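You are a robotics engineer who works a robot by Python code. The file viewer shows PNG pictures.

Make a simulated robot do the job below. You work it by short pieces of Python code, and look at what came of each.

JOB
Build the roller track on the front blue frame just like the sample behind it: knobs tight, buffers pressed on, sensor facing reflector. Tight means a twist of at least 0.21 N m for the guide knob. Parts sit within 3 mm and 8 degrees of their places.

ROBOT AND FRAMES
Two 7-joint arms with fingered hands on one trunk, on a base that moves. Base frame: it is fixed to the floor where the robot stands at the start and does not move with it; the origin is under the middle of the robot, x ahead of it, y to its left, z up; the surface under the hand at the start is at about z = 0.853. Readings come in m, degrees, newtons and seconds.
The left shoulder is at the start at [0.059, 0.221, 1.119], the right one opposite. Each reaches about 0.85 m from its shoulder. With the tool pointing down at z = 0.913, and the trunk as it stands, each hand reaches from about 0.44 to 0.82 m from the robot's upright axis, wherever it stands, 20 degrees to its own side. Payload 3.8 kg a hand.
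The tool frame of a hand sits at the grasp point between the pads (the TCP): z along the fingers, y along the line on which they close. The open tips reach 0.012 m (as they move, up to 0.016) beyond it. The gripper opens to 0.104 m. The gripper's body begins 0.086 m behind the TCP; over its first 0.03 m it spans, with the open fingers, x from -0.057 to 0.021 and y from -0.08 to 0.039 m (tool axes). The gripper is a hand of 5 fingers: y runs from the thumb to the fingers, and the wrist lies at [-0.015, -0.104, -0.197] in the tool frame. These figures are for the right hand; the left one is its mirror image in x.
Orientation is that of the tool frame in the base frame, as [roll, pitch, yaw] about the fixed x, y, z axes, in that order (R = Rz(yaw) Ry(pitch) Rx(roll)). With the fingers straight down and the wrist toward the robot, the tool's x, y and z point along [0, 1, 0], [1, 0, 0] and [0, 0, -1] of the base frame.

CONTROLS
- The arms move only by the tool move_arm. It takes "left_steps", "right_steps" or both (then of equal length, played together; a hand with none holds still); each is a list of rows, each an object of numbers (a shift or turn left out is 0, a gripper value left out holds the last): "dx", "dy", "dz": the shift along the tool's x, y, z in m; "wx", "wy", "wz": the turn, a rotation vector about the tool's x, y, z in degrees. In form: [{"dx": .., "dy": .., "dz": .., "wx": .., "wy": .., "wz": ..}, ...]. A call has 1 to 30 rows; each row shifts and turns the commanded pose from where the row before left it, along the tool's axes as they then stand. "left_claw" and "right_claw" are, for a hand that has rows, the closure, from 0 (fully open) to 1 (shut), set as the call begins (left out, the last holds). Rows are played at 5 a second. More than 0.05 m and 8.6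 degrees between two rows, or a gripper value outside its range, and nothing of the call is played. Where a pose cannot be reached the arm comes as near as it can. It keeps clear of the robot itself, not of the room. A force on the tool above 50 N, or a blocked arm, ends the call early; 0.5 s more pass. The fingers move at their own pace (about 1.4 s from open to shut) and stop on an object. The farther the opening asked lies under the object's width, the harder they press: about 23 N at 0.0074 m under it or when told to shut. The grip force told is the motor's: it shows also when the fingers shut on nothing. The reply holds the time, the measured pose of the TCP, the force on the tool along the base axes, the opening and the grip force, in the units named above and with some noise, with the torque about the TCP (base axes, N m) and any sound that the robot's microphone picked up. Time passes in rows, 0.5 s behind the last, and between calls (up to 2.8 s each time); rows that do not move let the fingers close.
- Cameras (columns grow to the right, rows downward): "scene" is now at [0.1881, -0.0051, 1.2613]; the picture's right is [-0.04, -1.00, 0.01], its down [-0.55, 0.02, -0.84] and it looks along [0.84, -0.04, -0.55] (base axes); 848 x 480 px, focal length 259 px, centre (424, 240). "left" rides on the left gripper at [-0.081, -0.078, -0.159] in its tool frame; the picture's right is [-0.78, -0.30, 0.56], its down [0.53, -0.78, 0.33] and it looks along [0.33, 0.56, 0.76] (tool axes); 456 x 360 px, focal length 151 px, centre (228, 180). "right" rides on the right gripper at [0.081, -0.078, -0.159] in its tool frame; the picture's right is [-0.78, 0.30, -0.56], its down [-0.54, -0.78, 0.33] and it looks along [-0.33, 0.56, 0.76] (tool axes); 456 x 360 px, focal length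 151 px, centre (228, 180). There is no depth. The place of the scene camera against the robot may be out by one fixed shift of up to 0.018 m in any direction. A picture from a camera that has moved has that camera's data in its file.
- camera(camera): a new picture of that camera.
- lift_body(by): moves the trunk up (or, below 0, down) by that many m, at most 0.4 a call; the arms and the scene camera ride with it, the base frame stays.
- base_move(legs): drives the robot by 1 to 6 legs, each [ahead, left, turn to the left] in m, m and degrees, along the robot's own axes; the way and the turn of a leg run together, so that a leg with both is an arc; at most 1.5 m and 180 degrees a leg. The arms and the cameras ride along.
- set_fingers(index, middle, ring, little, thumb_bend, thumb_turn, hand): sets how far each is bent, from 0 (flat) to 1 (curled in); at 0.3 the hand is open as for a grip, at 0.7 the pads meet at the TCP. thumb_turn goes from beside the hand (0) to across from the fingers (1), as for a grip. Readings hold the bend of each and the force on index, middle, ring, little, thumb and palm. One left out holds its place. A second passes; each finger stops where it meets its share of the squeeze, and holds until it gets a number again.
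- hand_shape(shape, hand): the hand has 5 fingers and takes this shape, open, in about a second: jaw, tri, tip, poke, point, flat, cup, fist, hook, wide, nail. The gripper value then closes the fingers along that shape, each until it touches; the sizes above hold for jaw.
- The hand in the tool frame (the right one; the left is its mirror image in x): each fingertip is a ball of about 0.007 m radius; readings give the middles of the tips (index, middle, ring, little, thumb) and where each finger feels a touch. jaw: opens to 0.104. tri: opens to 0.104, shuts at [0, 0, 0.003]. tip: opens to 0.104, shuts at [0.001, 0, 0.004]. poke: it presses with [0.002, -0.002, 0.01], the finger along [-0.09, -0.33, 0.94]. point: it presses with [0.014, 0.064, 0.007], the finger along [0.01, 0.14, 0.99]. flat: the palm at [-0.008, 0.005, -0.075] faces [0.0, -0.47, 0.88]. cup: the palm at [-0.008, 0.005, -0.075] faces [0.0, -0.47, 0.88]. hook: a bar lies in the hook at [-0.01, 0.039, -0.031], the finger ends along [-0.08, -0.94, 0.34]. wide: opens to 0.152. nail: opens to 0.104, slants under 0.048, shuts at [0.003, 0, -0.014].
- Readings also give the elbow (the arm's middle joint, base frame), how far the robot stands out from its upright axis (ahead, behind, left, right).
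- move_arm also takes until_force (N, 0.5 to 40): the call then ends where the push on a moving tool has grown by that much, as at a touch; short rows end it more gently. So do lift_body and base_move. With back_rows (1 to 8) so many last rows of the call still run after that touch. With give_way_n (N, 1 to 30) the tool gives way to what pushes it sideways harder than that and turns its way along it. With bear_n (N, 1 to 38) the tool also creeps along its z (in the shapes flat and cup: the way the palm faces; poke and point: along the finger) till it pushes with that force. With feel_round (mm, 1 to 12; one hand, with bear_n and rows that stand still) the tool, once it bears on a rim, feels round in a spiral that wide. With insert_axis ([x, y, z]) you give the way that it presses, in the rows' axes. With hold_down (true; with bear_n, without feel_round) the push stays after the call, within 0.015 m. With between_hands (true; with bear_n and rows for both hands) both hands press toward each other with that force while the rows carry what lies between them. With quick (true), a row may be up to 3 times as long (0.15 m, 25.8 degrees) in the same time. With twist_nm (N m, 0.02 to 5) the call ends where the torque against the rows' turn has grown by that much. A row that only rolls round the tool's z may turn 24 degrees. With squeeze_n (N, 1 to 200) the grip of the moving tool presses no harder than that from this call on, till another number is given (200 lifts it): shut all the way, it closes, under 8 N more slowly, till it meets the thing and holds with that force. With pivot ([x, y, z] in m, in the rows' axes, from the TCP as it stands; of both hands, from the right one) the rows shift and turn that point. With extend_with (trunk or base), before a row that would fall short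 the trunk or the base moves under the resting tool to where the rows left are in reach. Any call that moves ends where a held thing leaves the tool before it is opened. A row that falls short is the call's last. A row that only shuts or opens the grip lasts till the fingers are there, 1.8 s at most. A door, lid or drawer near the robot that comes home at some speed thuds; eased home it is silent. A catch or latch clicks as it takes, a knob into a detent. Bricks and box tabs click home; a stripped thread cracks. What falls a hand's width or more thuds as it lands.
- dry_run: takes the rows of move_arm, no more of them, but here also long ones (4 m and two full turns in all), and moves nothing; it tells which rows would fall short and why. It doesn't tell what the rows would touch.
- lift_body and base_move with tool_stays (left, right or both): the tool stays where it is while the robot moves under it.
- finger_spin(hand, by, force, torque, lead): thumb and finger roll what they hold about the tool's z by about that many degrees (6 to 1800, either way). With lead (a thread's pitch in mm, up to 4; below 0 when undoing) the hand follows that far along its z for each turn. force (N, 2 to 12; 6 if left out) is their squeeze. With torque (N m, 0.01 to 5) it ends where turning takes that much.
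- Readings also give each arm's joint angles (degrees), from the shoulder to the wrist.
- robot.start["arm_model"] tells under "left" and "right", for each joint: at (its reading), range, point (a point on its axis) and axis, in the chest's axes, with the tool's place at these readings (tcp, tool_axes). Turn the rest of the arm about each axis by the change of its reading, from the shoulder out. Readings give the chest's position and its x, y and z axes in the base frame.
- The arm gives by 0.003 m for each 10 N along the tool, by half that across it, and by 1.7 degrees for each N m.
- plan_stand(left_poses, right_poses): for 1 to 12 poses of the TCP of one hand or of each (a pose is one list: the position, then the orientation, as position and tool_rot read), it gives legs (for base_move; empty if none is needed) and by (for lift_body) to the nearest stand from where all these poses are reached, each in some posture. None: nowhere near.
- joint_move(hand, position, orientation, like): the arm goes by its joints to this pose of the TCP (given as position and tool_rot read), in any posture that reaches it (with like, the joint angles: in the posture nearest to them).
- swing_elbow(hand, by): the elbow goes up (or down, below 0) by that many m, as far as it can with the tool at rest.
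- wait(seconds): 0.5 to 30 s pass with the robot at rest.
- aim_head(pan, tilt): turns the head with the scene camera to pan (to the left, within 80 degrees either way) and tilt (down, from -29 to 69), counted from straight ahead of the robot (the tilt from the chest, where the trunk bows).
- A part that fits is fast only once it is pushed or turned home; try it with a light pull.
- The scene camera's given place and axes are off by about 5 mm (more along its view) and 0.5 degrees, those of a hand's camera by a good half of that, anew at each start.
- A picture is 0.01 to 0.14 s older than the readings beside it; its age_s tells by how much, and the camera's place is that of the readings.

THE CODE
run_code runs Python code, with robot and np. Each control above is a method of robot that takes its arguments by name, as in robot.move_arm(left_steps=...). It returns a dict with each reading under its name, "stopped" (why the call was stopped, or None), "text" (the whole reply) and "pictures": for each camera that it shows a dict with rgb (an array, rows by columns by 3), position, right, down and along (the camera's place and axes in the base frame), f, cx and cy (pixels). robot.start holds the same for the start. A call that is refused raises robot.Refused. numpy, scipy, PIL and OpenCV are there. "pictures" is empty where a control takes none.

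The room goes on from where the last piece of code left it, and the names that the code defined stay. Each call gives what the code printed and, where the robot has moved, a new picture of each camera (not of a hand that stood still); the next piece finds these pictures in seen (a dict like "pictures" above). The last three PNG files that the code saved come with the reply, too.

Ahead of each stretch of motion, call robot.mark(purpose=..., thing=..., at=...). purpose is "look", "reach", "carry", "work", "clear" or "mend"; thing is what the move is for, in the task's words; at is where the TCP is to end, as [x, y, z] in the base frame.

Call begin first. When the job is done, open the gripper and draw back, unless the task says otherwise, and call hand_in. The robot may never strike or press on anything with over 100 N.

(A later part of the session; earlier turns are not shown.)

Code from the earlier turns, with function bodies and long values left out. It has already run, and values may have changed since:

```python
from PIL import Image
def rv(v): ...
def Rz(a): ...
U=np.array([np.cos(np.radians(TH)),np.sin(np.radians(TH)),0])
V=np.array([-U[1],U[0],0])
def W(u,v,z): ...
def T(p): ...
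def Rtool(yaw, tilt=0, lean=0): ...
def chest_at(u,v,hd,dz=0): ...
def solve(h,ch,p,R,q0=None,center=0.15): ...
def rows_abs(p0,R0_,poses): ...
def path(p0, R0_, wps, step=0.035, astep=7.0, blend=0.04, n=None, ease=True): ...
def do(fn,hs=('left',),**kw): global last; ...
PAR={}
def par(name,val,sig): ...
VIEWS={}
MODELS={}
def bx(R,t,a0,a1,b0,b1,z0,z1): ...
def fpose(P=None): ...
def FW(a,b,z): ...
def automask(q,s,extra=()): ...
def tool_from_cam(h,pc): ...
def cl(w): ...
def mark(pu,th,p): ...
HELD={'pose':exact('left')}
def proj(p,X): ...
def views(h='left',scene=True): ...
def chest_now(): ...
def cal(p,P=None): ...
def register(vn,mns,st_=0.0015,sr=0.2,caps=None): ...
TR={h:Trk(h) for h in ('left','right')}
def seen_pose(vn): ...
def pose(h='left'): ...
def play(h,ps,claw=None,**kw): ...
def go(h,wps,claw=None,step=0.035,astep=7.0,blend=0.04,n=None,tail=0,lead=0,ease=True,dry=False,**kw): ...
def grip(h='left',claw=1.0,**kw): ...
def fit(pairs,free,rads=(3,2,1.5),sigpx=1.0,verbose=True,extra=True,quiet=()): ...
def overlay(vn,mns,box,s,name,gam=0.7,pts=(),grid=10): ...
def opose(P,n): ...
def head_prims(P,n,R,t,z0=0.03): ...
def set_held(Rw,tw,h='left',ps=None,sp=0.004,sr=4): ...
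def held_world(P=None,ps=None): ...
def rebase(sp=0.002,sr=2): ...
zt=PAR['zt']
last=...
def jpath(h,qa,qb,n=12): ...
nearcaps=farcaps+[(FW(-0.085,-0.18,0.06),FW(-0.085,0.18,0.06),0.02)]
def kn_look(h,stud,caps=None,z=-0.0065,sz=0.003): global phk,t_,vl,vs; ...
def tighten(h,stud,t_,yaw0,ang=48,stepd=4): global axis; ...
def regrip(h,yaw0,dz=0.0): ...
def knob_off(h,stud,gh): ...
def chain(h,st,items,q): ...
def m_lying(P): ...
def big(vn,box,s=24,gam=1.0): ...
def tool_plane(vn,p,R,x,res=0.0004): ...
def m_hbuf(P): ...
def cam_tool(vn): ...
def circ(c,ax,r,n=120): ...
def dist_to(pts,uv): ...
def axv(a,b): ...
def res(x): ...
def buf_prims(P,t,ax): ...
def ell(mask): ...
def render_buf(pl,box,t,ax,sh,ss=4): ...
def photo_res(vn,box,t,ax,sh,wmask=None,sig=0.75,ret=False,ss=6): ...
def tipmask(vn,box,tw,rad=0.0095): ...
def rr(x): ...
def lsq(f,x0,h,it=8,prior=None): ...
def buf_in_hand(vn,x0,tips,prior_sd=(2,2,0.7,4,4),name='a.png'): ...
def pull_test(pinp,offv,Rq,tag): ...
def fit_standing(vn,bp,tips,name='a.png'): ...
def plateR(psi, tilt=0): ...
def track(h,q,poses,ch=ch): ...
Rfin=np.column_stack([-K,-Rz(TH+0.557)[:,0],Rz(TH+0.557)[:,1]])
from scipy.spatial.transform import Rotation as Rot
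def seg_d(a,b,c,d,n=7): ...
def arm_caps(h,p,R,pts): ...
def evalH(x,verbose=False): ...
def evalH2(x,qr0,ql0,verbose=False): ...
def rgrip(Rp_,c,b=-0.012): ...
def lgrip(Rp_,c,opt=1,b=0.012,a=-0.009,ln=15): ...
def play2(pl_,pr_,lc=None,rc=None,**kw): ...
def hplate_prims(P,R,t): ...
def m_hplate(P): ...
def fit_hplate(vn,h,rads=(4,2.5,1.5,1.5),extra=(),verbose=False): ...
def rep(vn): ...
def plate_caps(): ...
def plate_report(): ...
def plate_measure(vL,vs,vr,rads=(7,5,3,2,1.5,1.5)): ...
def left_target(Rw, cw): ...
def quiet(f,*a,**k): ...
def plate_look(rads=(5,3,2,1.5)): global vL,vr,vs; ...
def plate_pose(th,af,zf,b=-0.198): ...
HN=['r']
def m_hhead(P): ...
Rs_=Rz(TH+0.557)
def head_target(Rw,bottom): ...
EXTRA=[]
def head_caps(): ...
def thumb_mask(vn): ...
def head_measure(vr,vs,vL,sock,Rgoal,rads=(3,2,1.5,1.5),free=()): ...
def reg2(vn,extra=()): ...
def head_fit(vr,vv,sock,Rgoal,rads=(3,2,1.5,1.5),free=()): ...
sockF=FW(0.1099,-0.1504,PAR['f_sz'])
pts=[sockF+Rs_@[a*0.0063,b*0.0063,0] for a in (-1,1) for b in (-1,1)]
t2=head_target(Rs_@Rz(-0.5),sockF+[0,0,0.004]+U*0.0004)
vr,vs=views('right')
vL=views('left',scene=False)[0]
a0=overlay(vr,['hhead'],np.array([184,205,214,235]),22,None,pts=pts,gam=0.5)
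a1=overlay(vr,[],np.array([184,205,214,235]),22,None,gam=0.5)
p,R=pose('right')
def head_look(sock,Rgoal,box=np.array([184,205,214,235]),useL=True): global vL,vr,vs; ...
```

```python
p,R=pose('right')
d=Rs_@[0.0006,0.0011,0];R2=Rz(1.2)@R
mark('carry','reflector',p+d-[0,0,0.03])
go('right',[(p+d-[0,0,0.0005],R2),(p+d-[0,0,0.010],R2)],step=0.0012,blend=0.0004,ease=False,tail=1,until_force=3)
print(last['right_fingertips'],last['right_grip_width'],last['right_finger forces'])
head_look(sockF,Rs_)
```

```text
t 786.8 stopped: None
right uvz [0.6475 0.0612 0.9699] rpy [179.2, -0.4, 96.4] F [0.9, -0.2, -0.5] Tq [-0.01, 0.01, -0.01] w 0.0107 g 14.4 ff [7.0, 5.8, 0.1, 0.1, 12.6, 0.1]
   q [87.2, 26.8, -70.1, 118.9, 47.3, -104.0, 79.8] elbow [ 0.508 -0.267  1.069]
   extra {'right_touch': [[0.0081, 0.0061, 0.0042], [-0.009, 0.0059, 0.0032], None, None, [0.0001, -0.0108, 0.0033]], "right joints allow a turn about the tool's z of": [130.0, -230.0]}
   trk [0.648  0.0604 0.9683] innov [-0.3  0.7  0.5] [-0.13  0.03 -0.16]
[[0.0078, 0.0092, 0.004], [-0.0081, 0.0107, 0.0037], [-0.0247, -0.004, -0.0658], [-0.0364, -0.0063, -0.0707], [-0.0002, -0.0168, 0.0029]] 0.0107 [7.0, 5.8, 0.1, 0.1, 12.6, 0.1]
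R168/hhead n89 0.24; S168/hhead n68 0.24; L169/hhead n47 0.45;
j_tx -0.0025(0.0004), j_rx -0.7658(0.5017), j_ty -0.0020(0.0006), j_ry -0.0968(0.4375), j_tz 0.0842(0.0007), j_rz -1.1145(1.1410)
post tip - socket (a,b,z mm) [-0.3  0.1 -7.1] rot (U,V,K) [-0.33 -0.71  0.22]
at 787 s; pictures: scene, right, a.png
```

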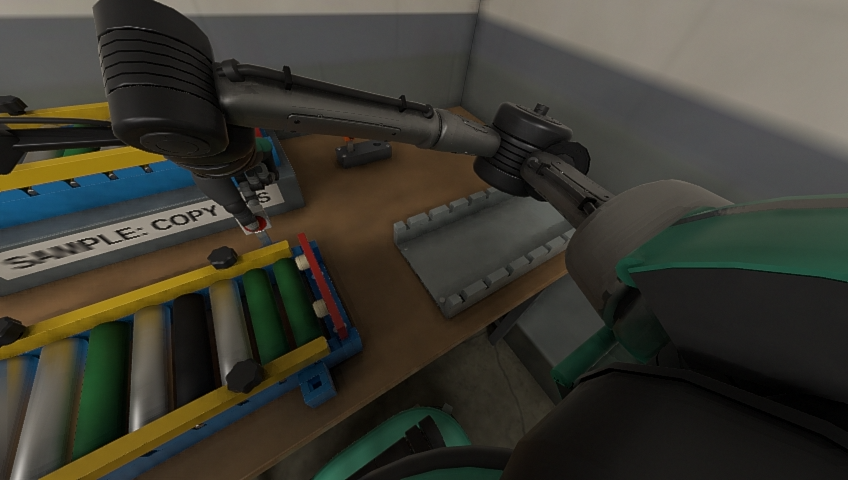

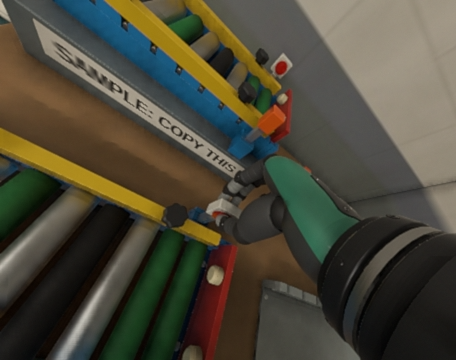

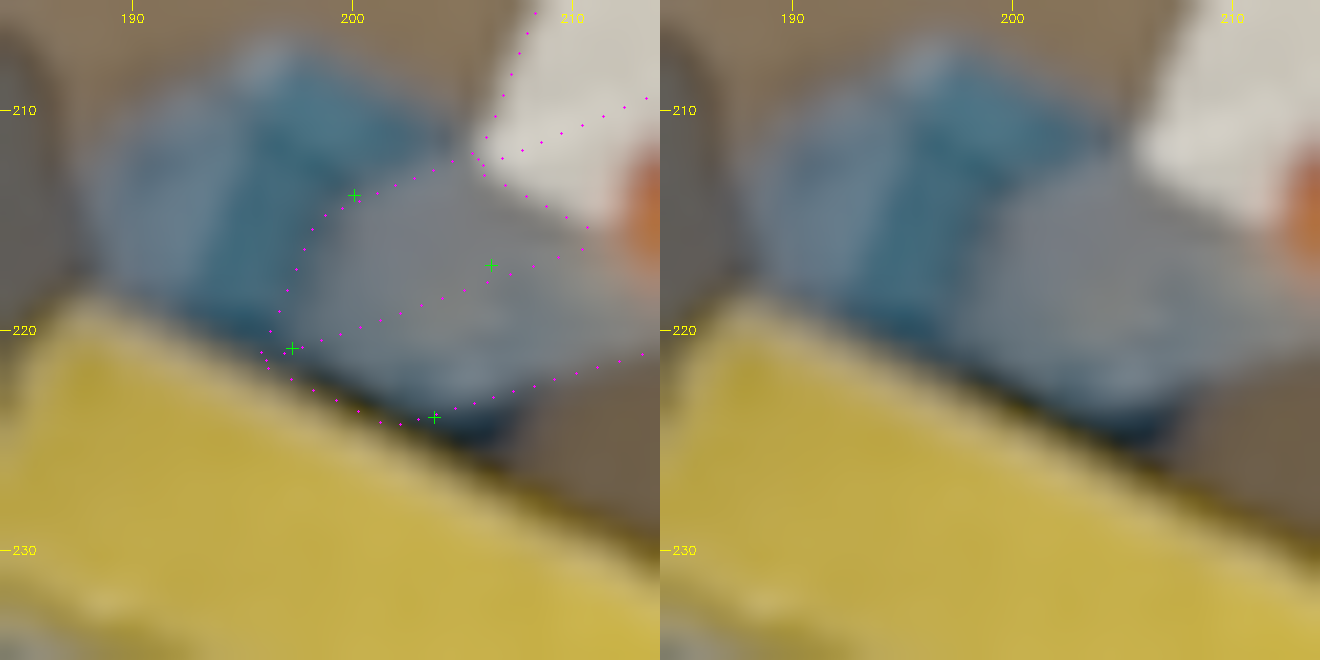

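```python
p,R=pose('right')
mark('carry','reflector',p-[0,0,0.023])
go('right',[(p+U*0.0004-[0,0,0.034],R)],step=0.003,ease=False,tail=1,until_force=8)
print(last['right_fingertips'],last['right_grip_width'],last['right_finger forces'],last.get('right_touch'),[l for l in last['text'].split('\n') if 'heard' in l])
par('r_pb',PAR['r_pb'],0.001)
head_look(sockF,Rs_,box=np.array([190,195,245,235]))
Rw,tw_=held_world();print('head bottom above socket top',(tw_+Rw[:,2]*PAR['r_z0'])[2]-sockF[2])
```

```text
t 789.1 stopped: stopped in row 9 (right hand): the force on the tool changed by as much as was asked; the commanded pose now lies on the row's line, as far along as the tool got
right uvz [0.6491 0.0619 0.953 ] rpy [179.2, -0.5, 96.4] F [-0.4, 0.5, 1.3] Tq [0.0, 0.03, 0.02] w 0.0113 g 14.0 ff [7.5, 6.0, 0.0, 0.0, 13.4, 0.0]
   q [85.4, 27.2, -71.5, 118.9, 45.1, -102.5, 80.1] elbow [ 0.506 -0.27   1.06 ]
   extra {'right_touch': [[0.0078, 0.0055, 0.0042], [-0.0089, 0.0059, 0.0032], None, None, [-0.0004, -0.0113, 0.0034]], "right joints allow a turn about the tool's z of": [100.0, -230.0], 'stopped in row 9 (right hand)': "the force on the tool changed by as much as was asked; the commanded pose now lies on the row's line, as far along as the tool got"}
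   trk [0.6487 0.0609 0.9527] innov [ 1.5  1.3 -0.4] [-0.02  0.02 -0.13]
[[0.0078, 0.0092, 0.004], [-0.0087, 0.0109, 0.0028], [-0.0247, -0.004, -0.0658], [-0.0364, -0.0063, -0.0707], [-0.0002, -0.0168, 0.0029]] 0.0113 [7.5, 6.0, 0.0, 0.0, 13.4, 0.0] [[0.0078, 0.0055, 0.0042], [-0.0089, 0.0059, 0.0032], None, None, [-0.0004, -0.0113, 0.0034]] []
R170/hhead n95 0.34; S170/hhead n62 0.51; L171/hhead n39 0.62;
j_tx -0.0032(0.0005), j_rx 0.1233(0.5343), j_ty -0.0018(0.0007), j_ry -0.2277(0.5101), j_tz 0.0844(0.0008), j_rz 0.1243(1.2592)
post tip - socket (a,b,z mm) [  1.8  -0.2 -24.3] rot (U,V,K) [-0.5  -0.61  0.1 ]
head bottom above socket top 0.0353561740951025
at 789 s; pictures: scene, right
```

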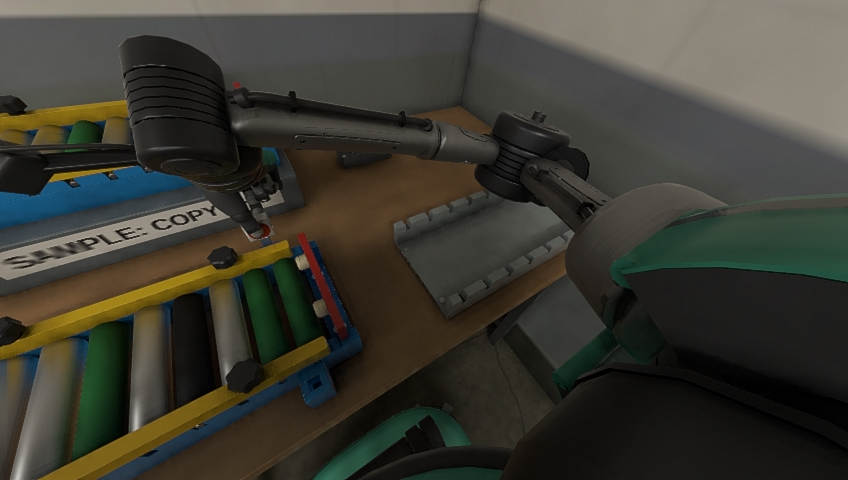

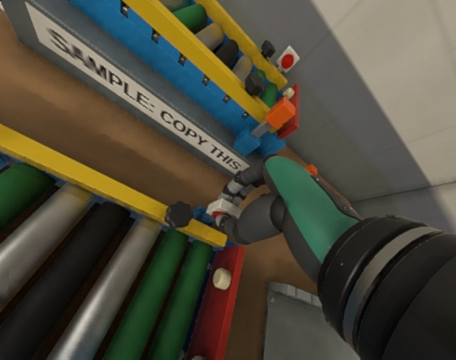

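```python
print([(k,round(PAR[k],4)) for k in PAR if k.startswith('m_') or k.startswith('sr') or k.startswith('t_')])
Image.fromarray(np.hstack([overlay('R162',[],np.array([205,55,305,175]),6,None,gam=0.6),overlay('S158',[],np.array([180,55,280,175]),6,None,gam=0.6)])).save('a.png')
```

```text
[('sr_u', np.float64(0.8095)), ('sr_v', np.float64(0.2139)), ('sr_z', np.float64(0.1521)), ('sr_yaw', np.float64(0.3891))]
at 789 s; pictures: a.png
```

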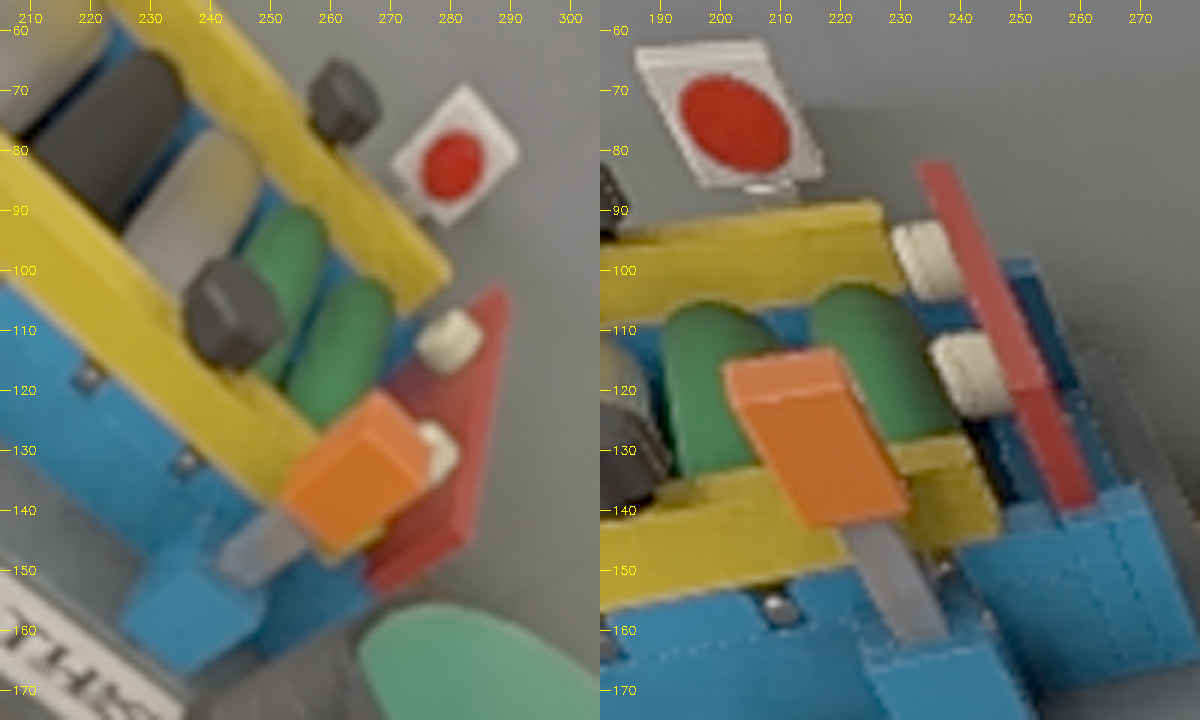

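```python
par('m_u',0.8095+0.083,0.004);par('m_v',0.2139,0.004);par('m_z',0.1521-0.0702,0.004);par('m_yaw',0.45,0.5)
par('m_rz',0.012,0.006);par('m_sz',0.012,0.006);par('m_ez',0.0525,0.003)
def xform(prims,M,t):
    o=[]
    for p_ in prims:
        if p_[0]=='box': o.append(('box',M@p_[1],M@p_[2]+t,p_[3],p_[4]))
        else: o.append(('cyl',M@p_[1]+t,M@p_[2]+t,p_[3]))
    return o
def m_sample(P):
    Rf,tf=fpose(P);M=Rz(P['m_yaw']-P['f_yaw']);t=W(P['m_u'],P['m_v'],P['zt']+P['m_z'])-M@tf
    pr=MODELS['frameR'][0](P)+MODELS['rail1'][0](P)+MODELS['rail2'][0](P)+hplate_prims(P,Rfin,FW(0,-0.1987,P['m_ez']))
    pr+=head_prims(P,'r',Rf,FW(0.1099,-0.1504,P['m_rz']),z0=0.02)+head_prims(P,'s',Rf,FW(-0.1099,-0.1504,P['m_sz']),z0=0.02)
    return xform(pr,M,t)
MODELS['sample']=(m_sample,None)
for vn in ('S158',): quiet(reg2,vn)
vv=['R162','R164','R166','R168','R170','S158']
fit([(v,'sample') for v in vv],['m_u','m_v','m_z','m_yaw'],rads=(4,3,2,1.5))
fit([(v,'sample') for v in vv],['m_*'],rads=(4,3,2,1.5))
Image.fromarray(np.hstack([overlay('R162',['sample'],np.array([205,55,305,175]),7,None,gam=0.6),overlay('S158',['sample'],np.array([180,55,280,175]),7,None,gam=0.6)])).save('a.png')
print('mine origin z',tw_[2]-zt,'sample reflector',PAR['m_rz'],'sensor',PAR['m_sz'])
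```

```text
R162/sample n1222 0.35; R164/sample n1314 0.36; R166/sample n1286 0.38; R168/sample n1232 0.36; R170/sample n1250 0.38; S158/sample n1353 1.01;
m_u 0.8951(0.0001), m_v 0.2155(0.0001), m_z 0.0820(0.0001), m_yaw 0.8384(0.0274)
R162/sample n1224 0.34; R164/sample n1323 0.34; R166/sample n1299 0.36; R168/sample n1252 0.35; R170/sample n1272 0.38; S158/sample n1362 1.02;
m_u 0.8950(0.0001), m_v 0.2155(0.0001), m_z 0.0820(0.0001), m_yaw 0.8251(0.0274), m_rz 0.0155(0.0002), m_sz 0.0134(0.0002), m_ez 0.0522(0.0002)
mine origin z 0.014547587411101626 sample reflector 0.01552268939086963 sensor 0.013432426200318787
at 789 s; pictures: a.png
```

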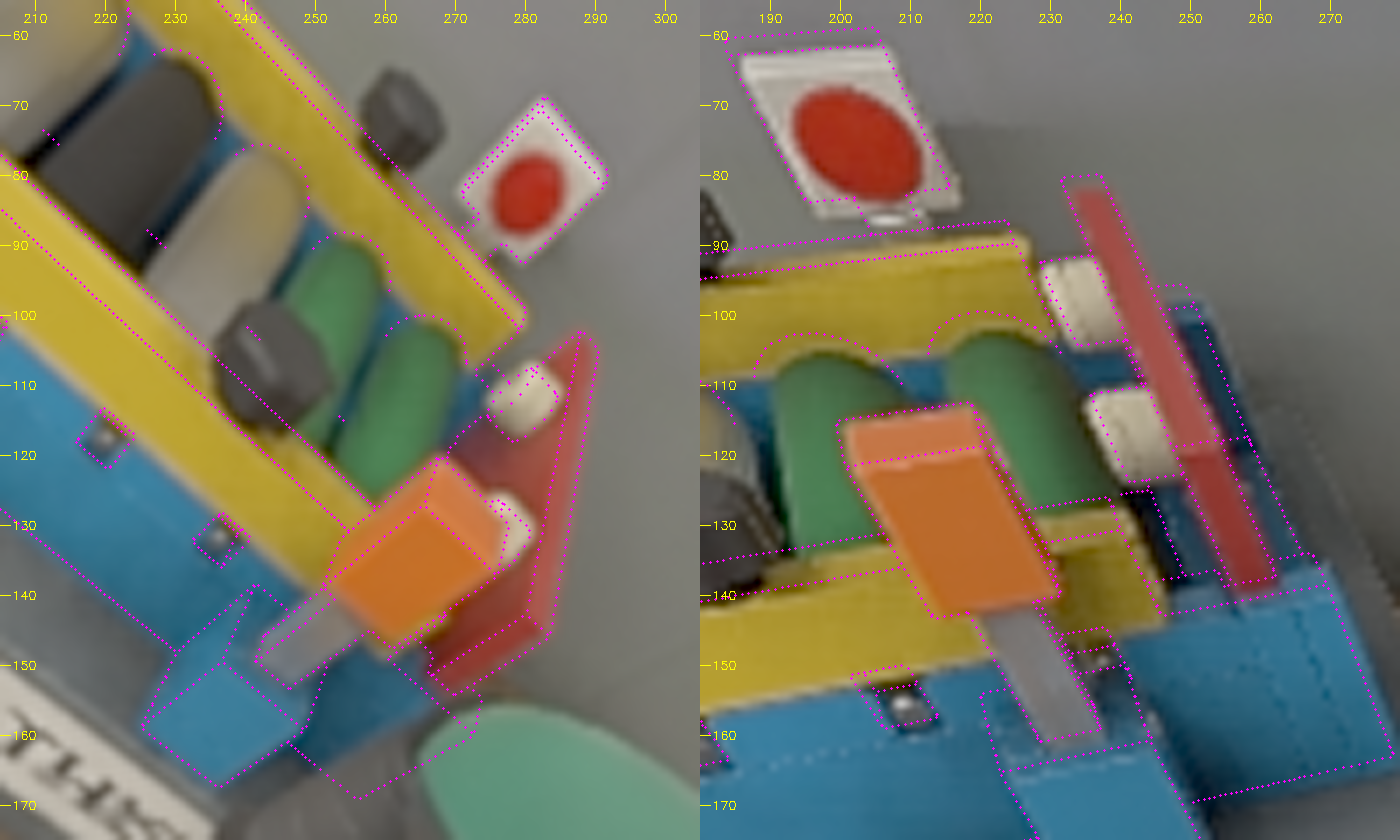

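```python
qR=np.array(last['right_joint angles'])
sens=W(PAR['s_u'],PAR['s_v'],zt+0.082);sockN=FW(-0.1099,-0.1504,PAR['f_sz']);splace=sockN+[0,0,0.0145+0.082-0.0389]
print(T(sens),T(splace))
def tr_(q,ch_,p0,R0,wps,astep=20):
    return track('right',q,path(p0,R0,wps,step=0.1,astep=astep,ease=False),ch=ch_)
p,R=pose('right')
chB=chest_now()
for y0,ln in ((-90,0),(-90,15),(-90,30),(90,0),(90,-15),(90,-30),(0,0)):
    q1,e1,m1,j1,pts=tr_(qR,chB,p+[0,0,0.05],R,[(W(0.75,-0.12,zt+0.15),Rtool(y0/2,lean=ln/2)),(sens+[0,0,0.05],Rtool(y0,lean=ln)),(sens,Rtool(y0,lean=ln))])
    print('pick',y0,ln,q1.round(0),round(e1,3),round(m1),round(j1),T(pts[3]).round(2))
for st in ((0.18,0.06,0),(0.05,0.1,0),(0.05,0.25,0),(0.05,0.4,0),(0.12,0.3,0),(0.18,0.4,0)):
    chS=chest_at(*st,0)
    for y1,ln,q0 in ((90,0,[80,70,-60,120,100,-40,-40]),(90,25,[80,70,-60,120,100,-40,-40]),(-90,0,[90,50,-80,120,50,-100,130]),(-90,-25,[90,50,-80,120,50,-100,130]),(180,0,[80,70,-60,120,130,-80,-130])):
        q,err,mar,pts=solve('right',chS,splace,Rtool(y1,lean=ln),np.array(q0,float),center=0.05)
        print(st,y1,ln,q.round(0),round(err,3),round(mar),T(pts[3]).round(2))
```

```text
[ 0.8838 -0.1614  0.9354] [0.4281 0.0589 0.9498]
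pick -90 0 [ 103.    4.  -98.   25.   63. -101.  107.] 0.017 11 39 [ 0.53 -0.15  1.13]
pick -90 15 [102.  16. -94.  49.  55. -98. 126.] 0.0 12 26 [ 0.53 -0.21  1.13]
pick -90 30 [ 95.  26. -85.  70.  39. -98. 140.] 0.0 14 18 [ 0.51 -0.26  1.1 ]
pick 90 0 [101.  10. -60.   2.  95. -96. -96.] 0.044 0 45 [ 0.53 -0.19  1.14]
pick 90 -15 [ 94.  22. -59.  26.  98. -83. -94.] 0.0 24 34 [ 0.52 -0.24  1.1 ]
pick 90 -30 [ 83.  38. -58.  59.  99. -67. -89.] 0.0 26 35 [ 0.48 -0.32  1.06]
pick 0 0 [ 92.  38. -74.  71.  61. -66.  33.] 0.0 22 23 [ 0.48 -0.32  1.09]
(0.18, 0.06, 0) 90 0 [ 84.  48. -69. 144.  89. -67.   4.] 0.012 0 [ 0.45 -0.36  1.07]
(0.18, 0.06, 0) 90 25 [ 79.  47. -69. 132. 110. -69.  -2.] 0.0 12 [ 0.45 -0.36  1.05]
(0.18, 0.06, 0) -90 0 [ 168.  -13. -117.  119.  153.  -78.  172.] 0.0 0 [ 0.35 -0.07  1.37]
(0.18, 0.06, 0) -90 -25 [ 139.   -2. -116.  108.  145.  -97.  167.] 0.0 5 [ 0.47 -0.12  1.29]
(0.18, 0.06, 0) 180 0 [ 96.  24. -82. 117. 127. -95. -83.] 0.0 20 [ 0.52 -0.25  1.1 ]
(0.05, 0.1, 0) 90 0 [ 84.  52. -68. 124. 100. -68. -21.] 0.0 20 [ 0.3  -0.34  1.07]
(0.05, 0.1, 0) 90 25 [ 81.  44. -67. 106. 117. -80. -22.] 0.0 35 [ 0.33 -0.3   1.06]
(0.05, 0.1, 0) -90 0 [ 142.    4. -122.  107.  123.  -94.  171.] 0.0 1 [ 0.34 -0.11  1.31]
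(0.05, 0.1, 0) -90 -25 [ 130.    4. -121.   90.  130. -109.  151.] 0.0 6 [ 0.37 -0.12  1.25]
(0.05, 0.1, 0) 180 0 [ 101.   26.  -87.   94.  127. -105. -106.] 0.0 10 [ 0.39 -0.22  1.13]
(0.05, 0.25, 0) 90 0 [ 76.  79. -60. 124. 117. -72. -48.] 0.0 20 [ 0.19 -0.25  1.1 ]
(0.05, 0.25, 0) 90 25 [ 79.  65. -65. 106. 126. -90. -40.] 0.0 25 [ 0.25 -0.22  1.08]
(0.05, 0.25, 0) -90 0 [ 136.   38. -121.  127.  102. -106.  167.] 0.0 5 [ 0.32 -0.13  1.25]
(0.05, 0.25, 0) -90 -25 [ 135.   30. -127.  108.  117. -110.  145.] 0.0 5 [ 0.34 -0.1   1.26]
(0.05, 0.25, 0) 180 0 [ 106.   50.  -93.  105.  126. -111. -119.] 0.0 4 [ 0.32 -0.18  1.14]
(0.05, 0.4, 0) 90 0 [ 72.  94. -58. 111. 128. -82. -75.] 0.0 33 [ 0.12 -0.11  1.13]
(0.05, 0.4, 0) 90 25 [  78.   77.  -65.   92.  129. -104.  -60.] 0.0 11 [ 0.2 -0.1  1.1]
(0.05, 0.4, 0) -90 0 [ 137.   73. -124.  133.   77. -115.  142.] 0.0 0 [ 0.21 -0.09  1.17]
(0.05, 0.4, 0) -90 -25 [ 141.   55. -136.  114.   97. -115.  128.] 0.0 0 [ 0.26 -0.05  1.23]
(0.05, 0.4, 0) 180 0 [ 129.   66. -120.  102.  121. -115. -144.] 0.0 0 [ 0.24 -0.08  1.18]
(0.12, 0.3, 0) 90 0 [ 75. 101. -61. 135. 128. -69. -60.] 0.0 9 [ 0.16 -0.21  1.15]
(0.12, 0.3, 0) 90 25 [ 73.  83. -62. 119. 132. -88. -46.] 0.0 25 [ 0.24 -0.21  1.11]
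(0.12, 0.3, 0) -90 0 [ 138.   55. -120.  144.   99. -112.  171.] 0.0 0 [ 0.34 -0.15  1.22]
(0.12, 0.3, 0) -90 -25 [ 139.   46. -128.  127.  114. -112.  151.] 0.0 3 [ 0.36 -0.12  1.24]
(0.12, 0.3, 0) 180 0 [ 103.   67.  -89.  122.  126. -113. -117.] 0.0 2 [ 0.32 -0.18  1.13]
(0.18, 0.4, 0) 90 0 [ 84. 122. -73. 133. 135. -80. -83.] 0.0 11 [ 0.12 -0.08  1.16]
(0.18, 0.4, 0) 90 25 [ 69. 105. -63. 120. 137. -94. -66.] 0.0 21 [ 0.2  -0.11  1.16]
(0.18, 0.4, 0) -90 0 [ 170.   69. -147.  144.   98. -115.  151.] 0.07 0 [ 0.3  -0.09  1.22]
(0.18, 0.4, 0) -90 -25 [ 156.   63. -147.  140.  103. -115.  144.] 0.029 0 [ 0.34 -0.07  1.23]
(0.18, 0.4, 0) 180 0 [  15.  111.   -7.  131.  127. -105. -143.] 0.0 10 [ 0.26 -0.09  1.23]
at 789 s; pictures: none, as the robot has not moved
```

```python
LS=25
Rsp=Rtool(-90+PAR['s_yaw']*0.5,lean=LS);Rsl=Rtool(90.56,lean=LS)
p,R=pose('right')
w1=[(p+[0,0,0.05],R)]
w2=[(W(0.70,-0.09,zt+0.165),Rtool(-25,lean=10)),(sens+[0,0,0.07]-U*0.04,Rtool(-82,lean=23)),(sens-Rsp[:,2]*0.045,Rsp)]
w3=[(sens+[0,0,0.06],Rsp),(W(0.78,-0.15,zt+0.17),Rtool(-30,lean=LS)),(W(0.62,-0.09,zt+0.175),Rtool(45,lean=LS)),(splace+[0,0,0.07]+U*0.02-V*0.07,Rtool(85,lean=LS)),(splace+[0,0,0.045],Rsl)]
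q=qR;pp,RR=p,R
for nm,w in (('lift',w1),('to sensor',w2),('grip',[(sens,Rsp)]),('carry',w3),('insert',[(splace,Rsl)])):
    out=[]
    for a_,b_ in path(pp,RR,w,step=0.05,astep=12,ease=False):
        q,e_,m_,pts=solve('right',chB,a_,b_,q,center=0.03);out.append((round(float(e_),3),round(m_)))
    pp,RR=w[-1];print(nm,q.round(0),out)
rows=rows_abs(p,R,w1+w2+[(sens,Rsp)]+w3+[(splace,Rsl)])
print(robot.dry_run(right_steps=rows)['text'])
```

```text
lift [107.  30. -83. 117.  63. -95.  86.] [(0.0, 17), (0.0, 20)]
to sensor [ 106.   26.  -94.   71.   53. -101.  139.] [(0.0, 23), (0.0, 23), (0.0, 24), (0.0, 24), (0.0, 22), (0.0, 19), (0.0, 17), (0.0, 16), (0.0, 14)]
grip [100.  23. -92.  64.  48. -97. 138.] [(0.0, 18)]
carry [ 79.  44. -60. 131. 114. -76.   2.] [(0.0, 15), (0.0, 18), (0.0, 22), (0.0, 27), (0.0, 33), (0.0, 35), (0.0, 32), (0.0, 30), (0.0, 29), (0.0, 29), (0.0, 30), (0.0, 29), (0.0, 27), (0.0, 24), (0.0, 19), (0.0, 14), (0.0, 12), (0.0, 13)]
insert [ 74.  46. -63. 132. 108. -73.  -2.] [(0.0, 12)]
every row is in reach
right fingertips at the last pose, as now bent (base frame): [[0.406, 0.124, 0.948], [0.422, 0.127, 0.942], [0.467, 0.118, 0.997], [0.48, 0.118, 0.996], [0.418, 0.099, 0.945]]
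at 789 s; pictures: scene
```

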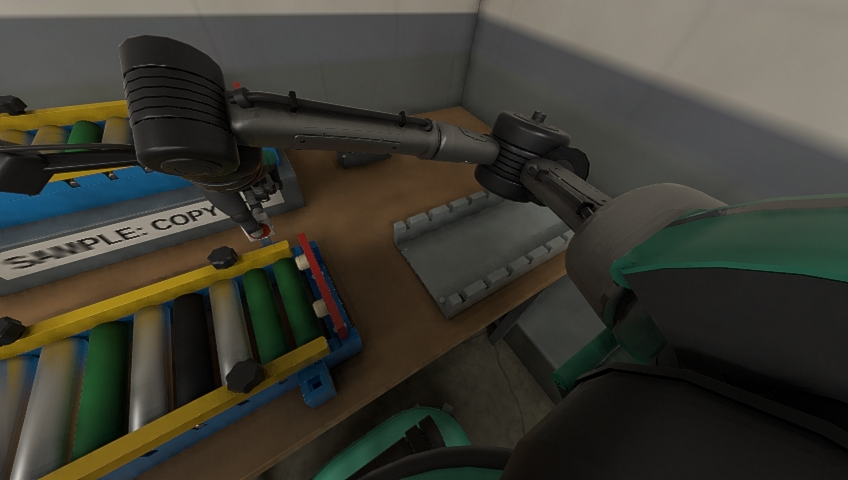

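```python
p,R=pose('right')
mark('clear','reflector',p+[0,0,0.05])
grip('right',cl(0.032))
go('right',[(p+[0,0,0.05],R)],step=0.02)
vr,vs=views('right');vseat=(vr,vs)
mark('reach','sensor',sens)
do('hand_shape',hs=('right',),shape='tip',hand='right');TR['right'].reset()
go('right',w2,claw=cl(0.042),step=0.032,astep=7,blend=0.05,tail=1)
print(last['right_fingertips'],last['right_grip_width'])
vr,vs=views('right')
def m_holder2(P):
    R,t=opose(P,'o');return [bx(R,t,-P['o_w'],P['o_w'],-P['o_l'],P['o_l'],0,P['o_h'])]+head_prims(P,'s',*opose(P,'s'))
MODELS['holder2']=(m_holder2,None)
register(vr,['holder2'],st_=0.002,sr=0.15)
sp_,sR=seen_pose(vr);print(T(sp_),T(pose('right')[0]))
overlay(vr,['holder2'],np.array([170,170,260,260]),10,'a.png')
c=proj(cal(VIEWS[vs]),sens)[0];bs=np.array([c[0]-35,c[1]-45,c[0]+45,c[1]+35]).astype(int)
overlay(vs,['holder2'],bs,10,'b.png')
```

```text
t 790.8 stopped: None
right uvz [0.6491 0.0597 0.9508] rpy [179.2, -0.4, 96.4] F [0.2, 0.7, -0.7] Tq [-0.04, 0.0, 0.02] w 0.0304 g 0.2 ff [0.1, 0.0, 0.1, 0.1, 0.0, 0.0]
   q [85.3, 27.4, -71.5, 119.1, 45.0, -102.5, 80.1] elbow [ 0.504 -0.268  1.059]
   extra {'left_mean force': [0.19, -0.07, 0.02], 'right_mean force': [-0.11, -0.31, 0.76], "right joints allow a turn about the tool's z of": [100.0, -230.0]}
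   trk [0.6488 0.0606 0.9514] innov [ 0.3 -1.  -2.7] [-0.11  0.03 -0.1 ]
   tips [[0.0088, 0.0231, 0.0034], [-0.0085, 0.0234, 0.0039], [-0.0252, -0.007, -0.058], [-0.0359, -0.0094, -0.0637], [0.0003, -0.0233, 0.0033]]
t 792.3 stopped: None
right uvz [0.6498 0.0608 1.0018] rpy [179.2, -0.4, 96.4] F [-0.9, 0.4, 0.5] Tq [-0.02, -0.02, 0.03] w 0.0304 g 0.1 ff [0.0, 0.0, 0.1, 0.0, 0.1, 0.0]
   q [92.8, 26.5, -69.6, 117.4, 52.9, -104.8, 79.9] elbow [ 0.512 -0.263  1.094]
   extra {"right joints allow a turn about the tool's z of": [130.0, -230.0]}
   trk [0.6489 0.0608 1.0023] innov [ 0.7 -0.5 -0.9] [-0.11  0.03 -0.1 ]
t 793.2 stopped: None
right uvz [0.6499 0.0608 1.0017] rpy [179.2, -0.4, 96.4] F [0.2, 0.1, 0.1] Tq [0.02, 0.0, 0.02] w 0.0963 g 0.1 ff [0.0, 0.0, 0.1, 0.1, 0.0, 0.0]
   q [92.8, 26.6, -69.6, 117.5, 52.8, -104.7, 79.9] elbow [ 0.508 -0.264  1.096]
t 797.2 stopped: None
right uvz [ 0.8633 -0.1603  0.9765] rpy [-179.9, -25.1, 7.4] F [0.3, -0.7, 0.2] Tq [0.02, -0.01, -0.02] w 0.0423 g 0.1 ff [0.0, 0.0, 0.1, 0.1, 0.1, 0.0]
   q [89.7, 24.1, -67.6, 71.1, 29.7, -109.7, 128.5] elbow [ 0.514 -0.252  1.079]
   extra {"right joints allow a turn about the tool's z of": [50.0, -220.0]}
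   trk [ 0.8645 -0.1603  0.9761] innov [-0.8  1.4 -0.1] [ 0.09 -0.1   0.27]
[[0.0, 0.0278, 0.0038], [-0.0093, -0.0031, -0.0466], [-0.0253, -0.0067, -0.0544], [-0.0361, -0.0084, -0.0615], [0.0004, -0.0291, 0.0022]] 0.0423
R173/holder2 n154 0.23;
vR173_tx -0.0003(0.0007), vR173_rx 0.0110(0.1351), vR173_ty 0.0007(0.0008), vR173_ry 0.0590(0.1361), vR173_tz -0.0007(0.0014), vR173_rz -0.0346(0.1429)
[ 0.8644 -0.1586  0.9749] [ 0.8645 -0.1603  0.9761]
at 797 s; pictures: scene, right, a.png, b.png
```

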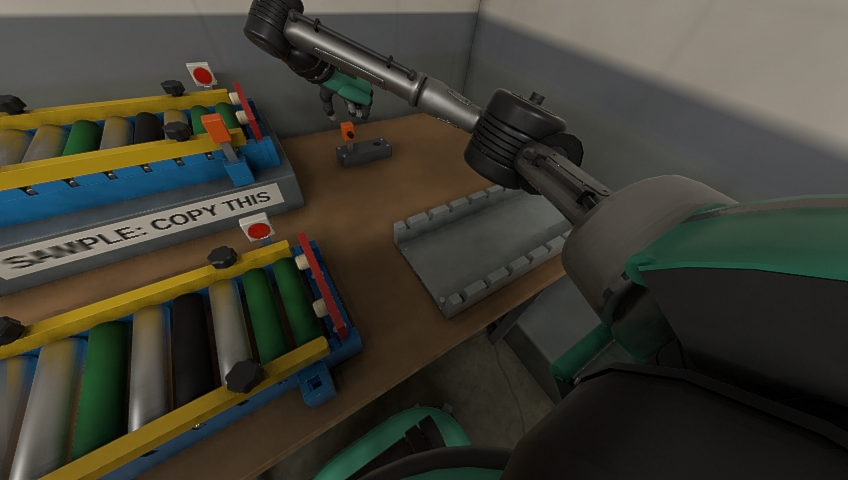

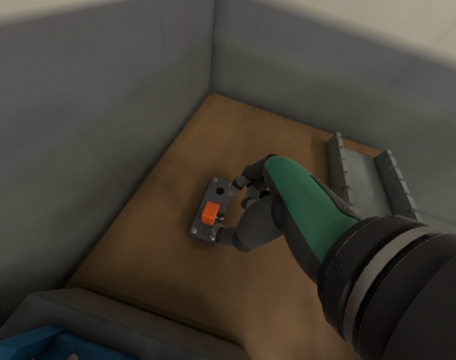

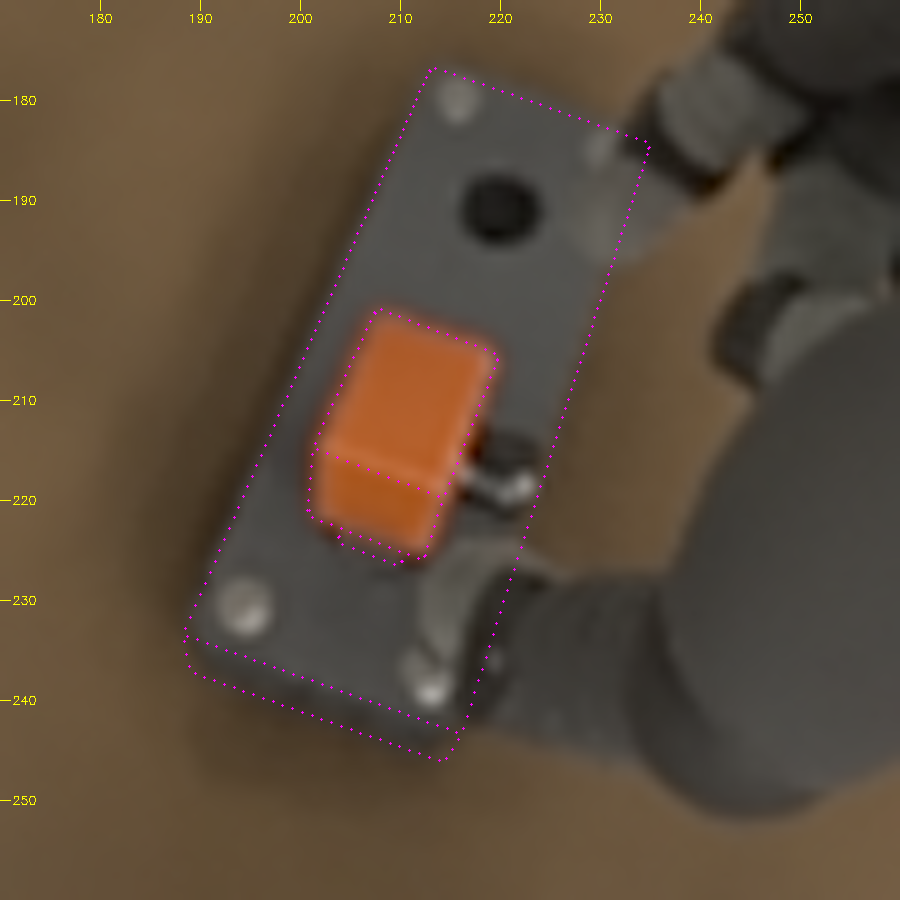

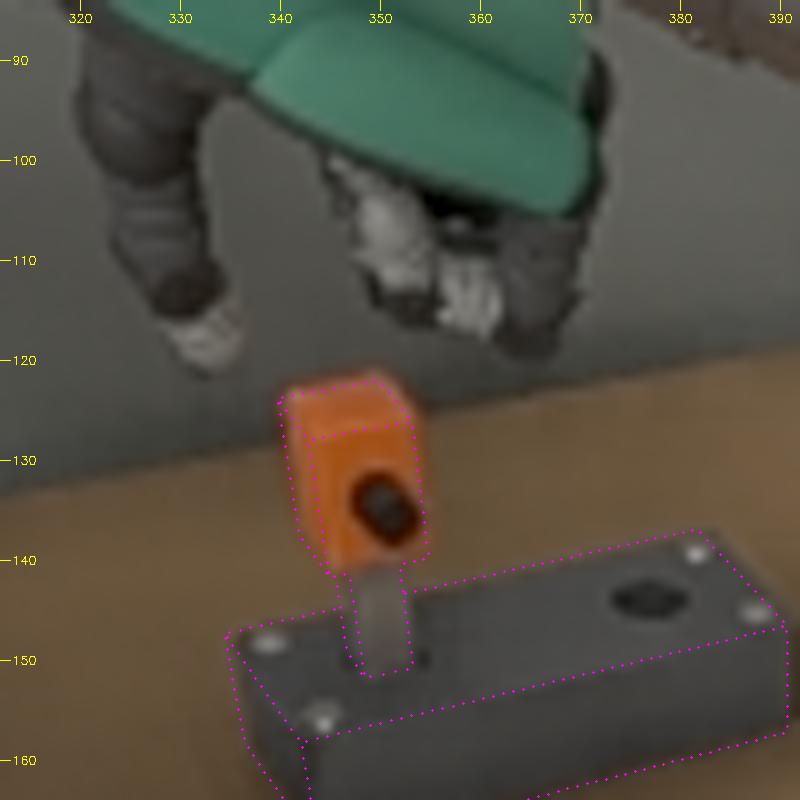

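```python
for k in ('s_u','s_v'): par(k,PAR[k],0.002)
par('s_yaw',PAR['s_yaw'],2)
fit([(vr,'holder2'),(vs,'holder2'),('R158','holder2')],['s_u','s_v','s_yaw','s_a','s_b','s_z0','s_z1'],rads=(2,1.5))
off=sp_-pose('right')[0]
Rsp=Rtool(-90+PAR['s_yaw'],lean=LS)@rv([-1.5,0,0])
pc=W(PAR['s_u'],PAR['s_v'],zt+0.0795)
g=pc-Rsp[:,2]*0.003+Rsp[:,1]*0.0006-off
mark('reach','sensor',g)
go('right',[(g-Rsp[:,2]*0.018,Rsp),(g,Rsp)],step=0.012,until_force=4,claw=cl(0.038),tail=1)
vr,vs=views('right');register(vr,['holder2'],st_=0.002,sr=0.15);sp_,sR=seen_pose(vr)
tw=[sp_+sR@t for t in np.array(last['right_fingertips'])[[0,4]]];rel=[((T(t)-[PAR['s_u'],PAR['s_v'],zt])*1000).round(1) for t in tw];print(rel)
a0=overlay(vr,['holder2'],np.array([195,175,255,245]),10,None,pts=tw)
assert abs(rel[0][0])<3.5 and abs(rel[1][0])<3.5 and abs(rel[0][1]+rel[1][1])<6
grip('right',1.0,squeeze_n=16)
play('right',[pose('right')]*2)
print(last['right_fingertips'],last['right_grip_width'],last['right_finger forces'],last.get('right_touch'),last['right_mean force'])
vr,vs=views('right');register(vr,['holder2'],st_=0.002,sr=0.15)
a1=overlay(vr,['holder2'],np.array([195,175,255,245]),10,None)
Image.fromarray(np.hstack([a0,a1])).save('a.png')
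```

```text
R173/holder2 n153 0.20; S173/holder2 n197 0.41; R158/holder2 n225 0.33;
s_u 0.8835(0.0003), s_v -0.1613(0.0002), s_yaw -0.5315(1.0816), s_a 0.0099(0.0002), s_b 0.0120(0.0002), s_z0 0.0603(0.0014), s_z1 0.0925(0.0006)
t 799.5 stopped: None
right uvz [ 0.8809 -0.1614  0.9377] rpy [178.8, -24.9, 7.4] F [0.0, -0.1, -0.4] Tq [0.04, -0.03, 0.01] w 0.0352 g 0.1 ff [0.0, 0.0, 0.0, 0.0, 0.0, 0.0]
   q [87.5, 21.0, -69.1, 64.1, 27.0, -104.6, 128.7] elbow [ 0.519 -0.24   1.064]
   extra {"right joints allow a turn about the tool's z of": [40.0, -120.0]}
   trk [ 0.8822 -0.1627  0.9369] innov [-0.7  1.9  0.8] [0.27 0.1  0.36]
R174/holder2 n157 0.24;
vR174_tx -0.0009(0.0005), vR174_rx -0.0175(0.1379), vR174_ty -0.0001(0.0007), vR174_ry -0.0132(0.1354), vR174_tz -0.0005(0.0013), vR174_rz -0.0150(0.1401)
[array([ -0.3, -26.3,  81.3]), array([-1. , 26.5, 80.1])]
t 801.0 stopped: None
right uvz [ 0.881  -0.1616  0.9375] rpy [179.0, -24.9, 7.2] F [0.2, -0.9, 0.3] Tq [0.03, 0.0, -0.01] w 0.0176 g 15.9 ff [14.7, 0.0, 0.1, 0.0, 14.7, 0.0]
   q [87.5, 21.0, -69.1, 64.0, 27.0, -104.6, 128.7] elbow [ 0.519 -0.24   1.064]
   extra {'left_mean force': [0.08, 0.03, 0.1], 'right_mean force': [-0.12, 0.0, 0.1], 'right_touch': [[0.0014, 0.0102, 0.0038], None, None, None, [-0.0003, -0.012, 0.0034]], "right joints allow a turn about the tool's z of": [40.0, -120.0]}
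   trk [ 0.8821 -0.1624  0.937 ] innov [-0.5  0.8  0.4] [0.35 0.07 0.13]
   tips [[0.0006, 0.015, 0.0036], [-0.0081, -0.0022, -0.0529], [-0.025, -0.0068, -0.061], [-0.0359, -0.0071, -0.066], [0.0004, -0.018, 0.0032]]
t 801.6 stopped: None
right uvz [ 0.8811 -0.1615  0.9375] rpy [178.9, -25.0, 7.3] F [-0.4, -0.1, -0.4] Tq [-0.01, 0.0, 0.02] w 0.0177 g 16.0 ff [15.4, 0.0, 0.0, 0.0, 15.4, 0.1]
   q [87.5, 21.0, -69.1, 64.0, 27.0, -104.6, 128.7] elbow [ 0.519 -0.24   1.064]
   extra {'left_mean force': [-0.02, 0.09, 0.22], 'right_mean force': [0.22, -0.04, -0.22], 'right_touch': [[-0.0001, 0.0107, 0.0033], None, None, None, [0.0007, -0.0127, 0.0023]], "right joints allow a turn about the tool's z of": [40.0, -120.0]}
   trk [ 0.882  -0.1622  0.9371] innov [-0.3  0.6  0.4] [ 0.18 -0.05  0.15]
[[-0.0003, 0.015, 0.0033], [-0.0086, -0.0031, -0.0582], [-0.0246, -0.0056, -0.0639], [-0.0361, -0.0059, -0.0701], [0.0004, -0.018, 0.0032]] 0.0177 [15.4, 0.0, 0.0, 0.0, 15.4, 0.1] [[-0.0001, 0.0107, 0.0033], None, None, None, [0.0007, -0.0127, 0.0023]] [0.22, -0.04, -0.22]
R175/holder2 n126 0.14;
vR175_tx -0.0007(0.0006), vR175_rx 0.0005(0.1401), vR175_ty -0.0002(0.0007), vR175_ry 0.0173(0.1370), vR175_tz 0.0005(0.0014), vR175_rz -0.0188(0.1403)
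at 802 s; pictures: scene, right, a.png
```

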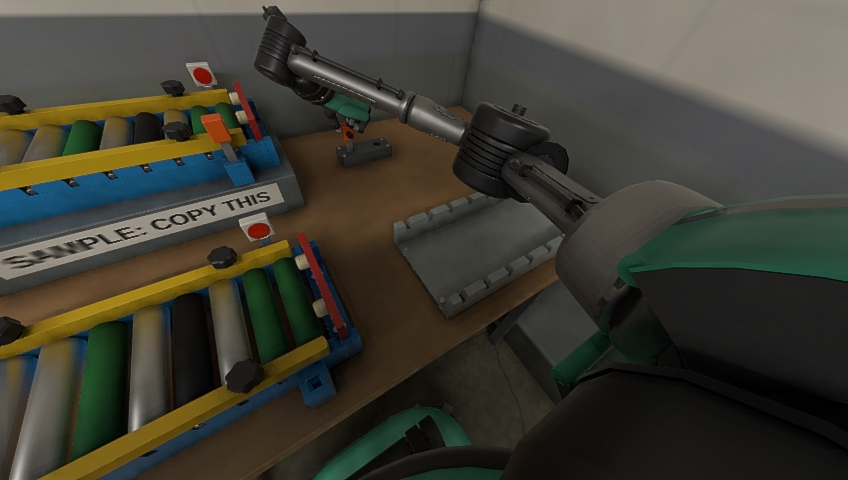

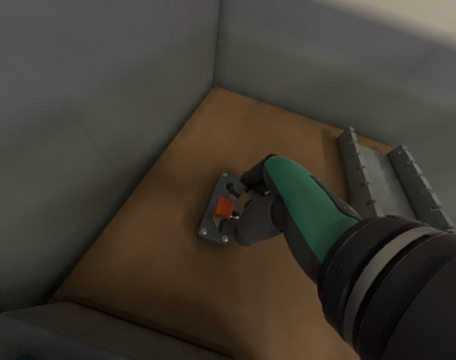

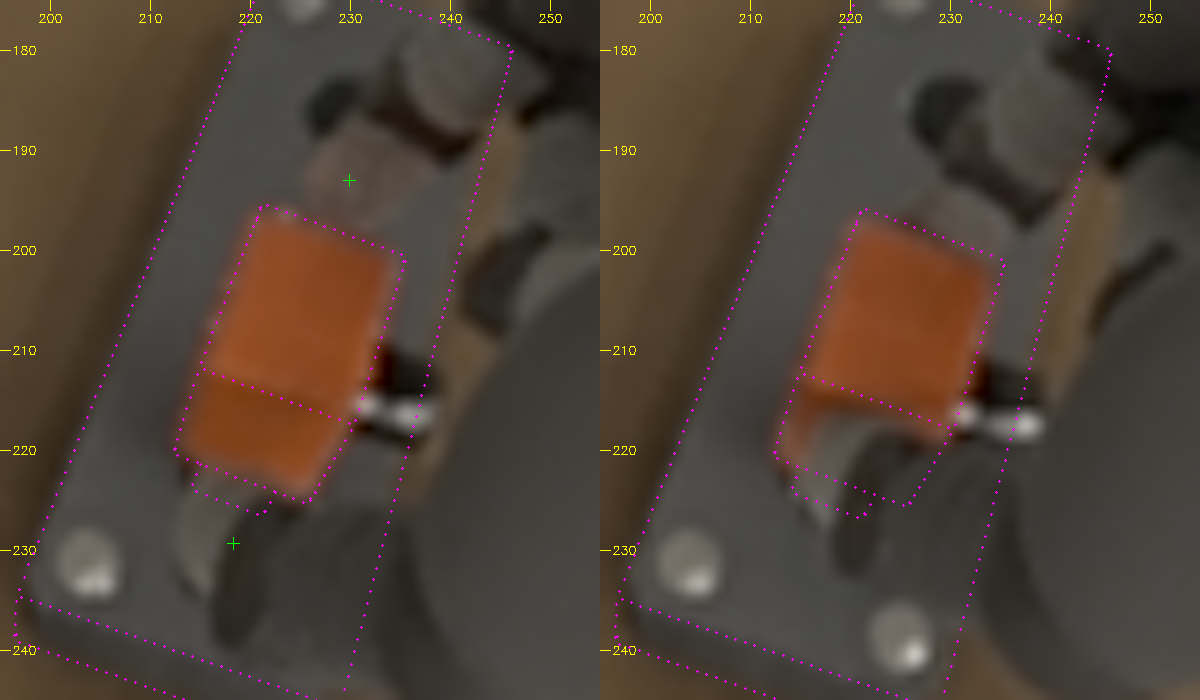

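```python
HN[0]='s';par('s_pb',0.0,0.002)
Ro,to=opose(PAR,'s');set_held(Ro,to,'right',ps=seen_pose(vr),sp=0.003,sr=3)
p,R=pose('right')
mark('carry','sensor',p+[0,0,0.05])
go('right',[(p+[0,0,0.05],R)],step=0.005,until_force=9,tail=1)
print(last['right_fingertips'],last['right_grip_width'],last['right_finger forces'])
vr,vs=views('right')
register(vr,[[bx(*opose(PAR,'o'),-PAR['o_w'],PAR['o_w'],-PAR['o_l'],PAR['o_l'],0,PAR['o_h'])]] if False else ['rackN'],st_=0.002,sr=0.15) if False else None
HELD['pose']=tool_from_cam('right',VIEWS[vr])
old=VIEWS[vr]['mask'];VIEWS[vr]['mask']=thumb_mask(vr)
rebase(0.003,3);fit([(vr,'hhead'),(vs,'hhead')],['j_*'],rads=(3,2,1.5,1.5));VIEWS[vr]['mask']=old
Rw,tw_=held_world();print(T(np.degrees(Rot.from_matrix(Rw@Ro.T).as_rotvec())).round(2))
overlay(vr,['hhead'],np.array([195,180,255,240]),13,'a.png')
c=proj(cal(VIEWS[vs]),held_world()[1]+[0,0,0.05])[0];bs=np.array([c[0]-35,c[1]-35,c[0]+35,c[1]+45]).astype(int)
overlay(vs,['hhead'],bs,12,'b.png')
```

```text
t 805.1 stopped: None
right uvz [ 0.8846 -0.1625  0.9887] rpy [178.9, -24.8, 7.2] F [-0.4, 0.1, -0.8] Tq [0.01, 0.03, -0.02] w 0.0177 g 15.9 ff [15.4, 0.1, 0.0, 0.0, 15.4, 0.1]
   q [92.4, 20.3, -68.7, 62.5, 28.8, -107.1, 125.7] elbow [ 0.52  -0.236  1.09 ]
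   extra {'right_touch': [[-0.0003, 0.0102, 0.0044], None, None, None, [0.0003, -0.0135, 0.0035]], "right joints allow a turn about the tool's z of": [30.0, -200.0]}
   trk [ 0.8825 -0.1623  0.9871] innov [ 2.  -0.4  0.4] [0.14 0.15 0.01]
[[-0.0003, 0.015, 0.0033], [-0.008, -0.0022, -0.0589], [-0.025, -0.0055, -0.066], [-0.0368, -0.0046, -0.071], [0.0004, -0.018, 0.0032]] 0.0177 [15.4, 0.1, 0.0, 0.0, 15.4, 0.1]
R176/hhead n44 0.25; S176/hhead n70 0.30;
j_tx -0.0342(0.0013), j_rx -0.8142(0.8716), j_ty -0.0023(0.0007), j_ry -0.4303(0.9730), j_tz 0.0769(0.0011), j_rz -0.3621(1.4877)
[-0.92  0.41 -0.07]
at 805 s; pictures: scene, right, a.png, b.png
```

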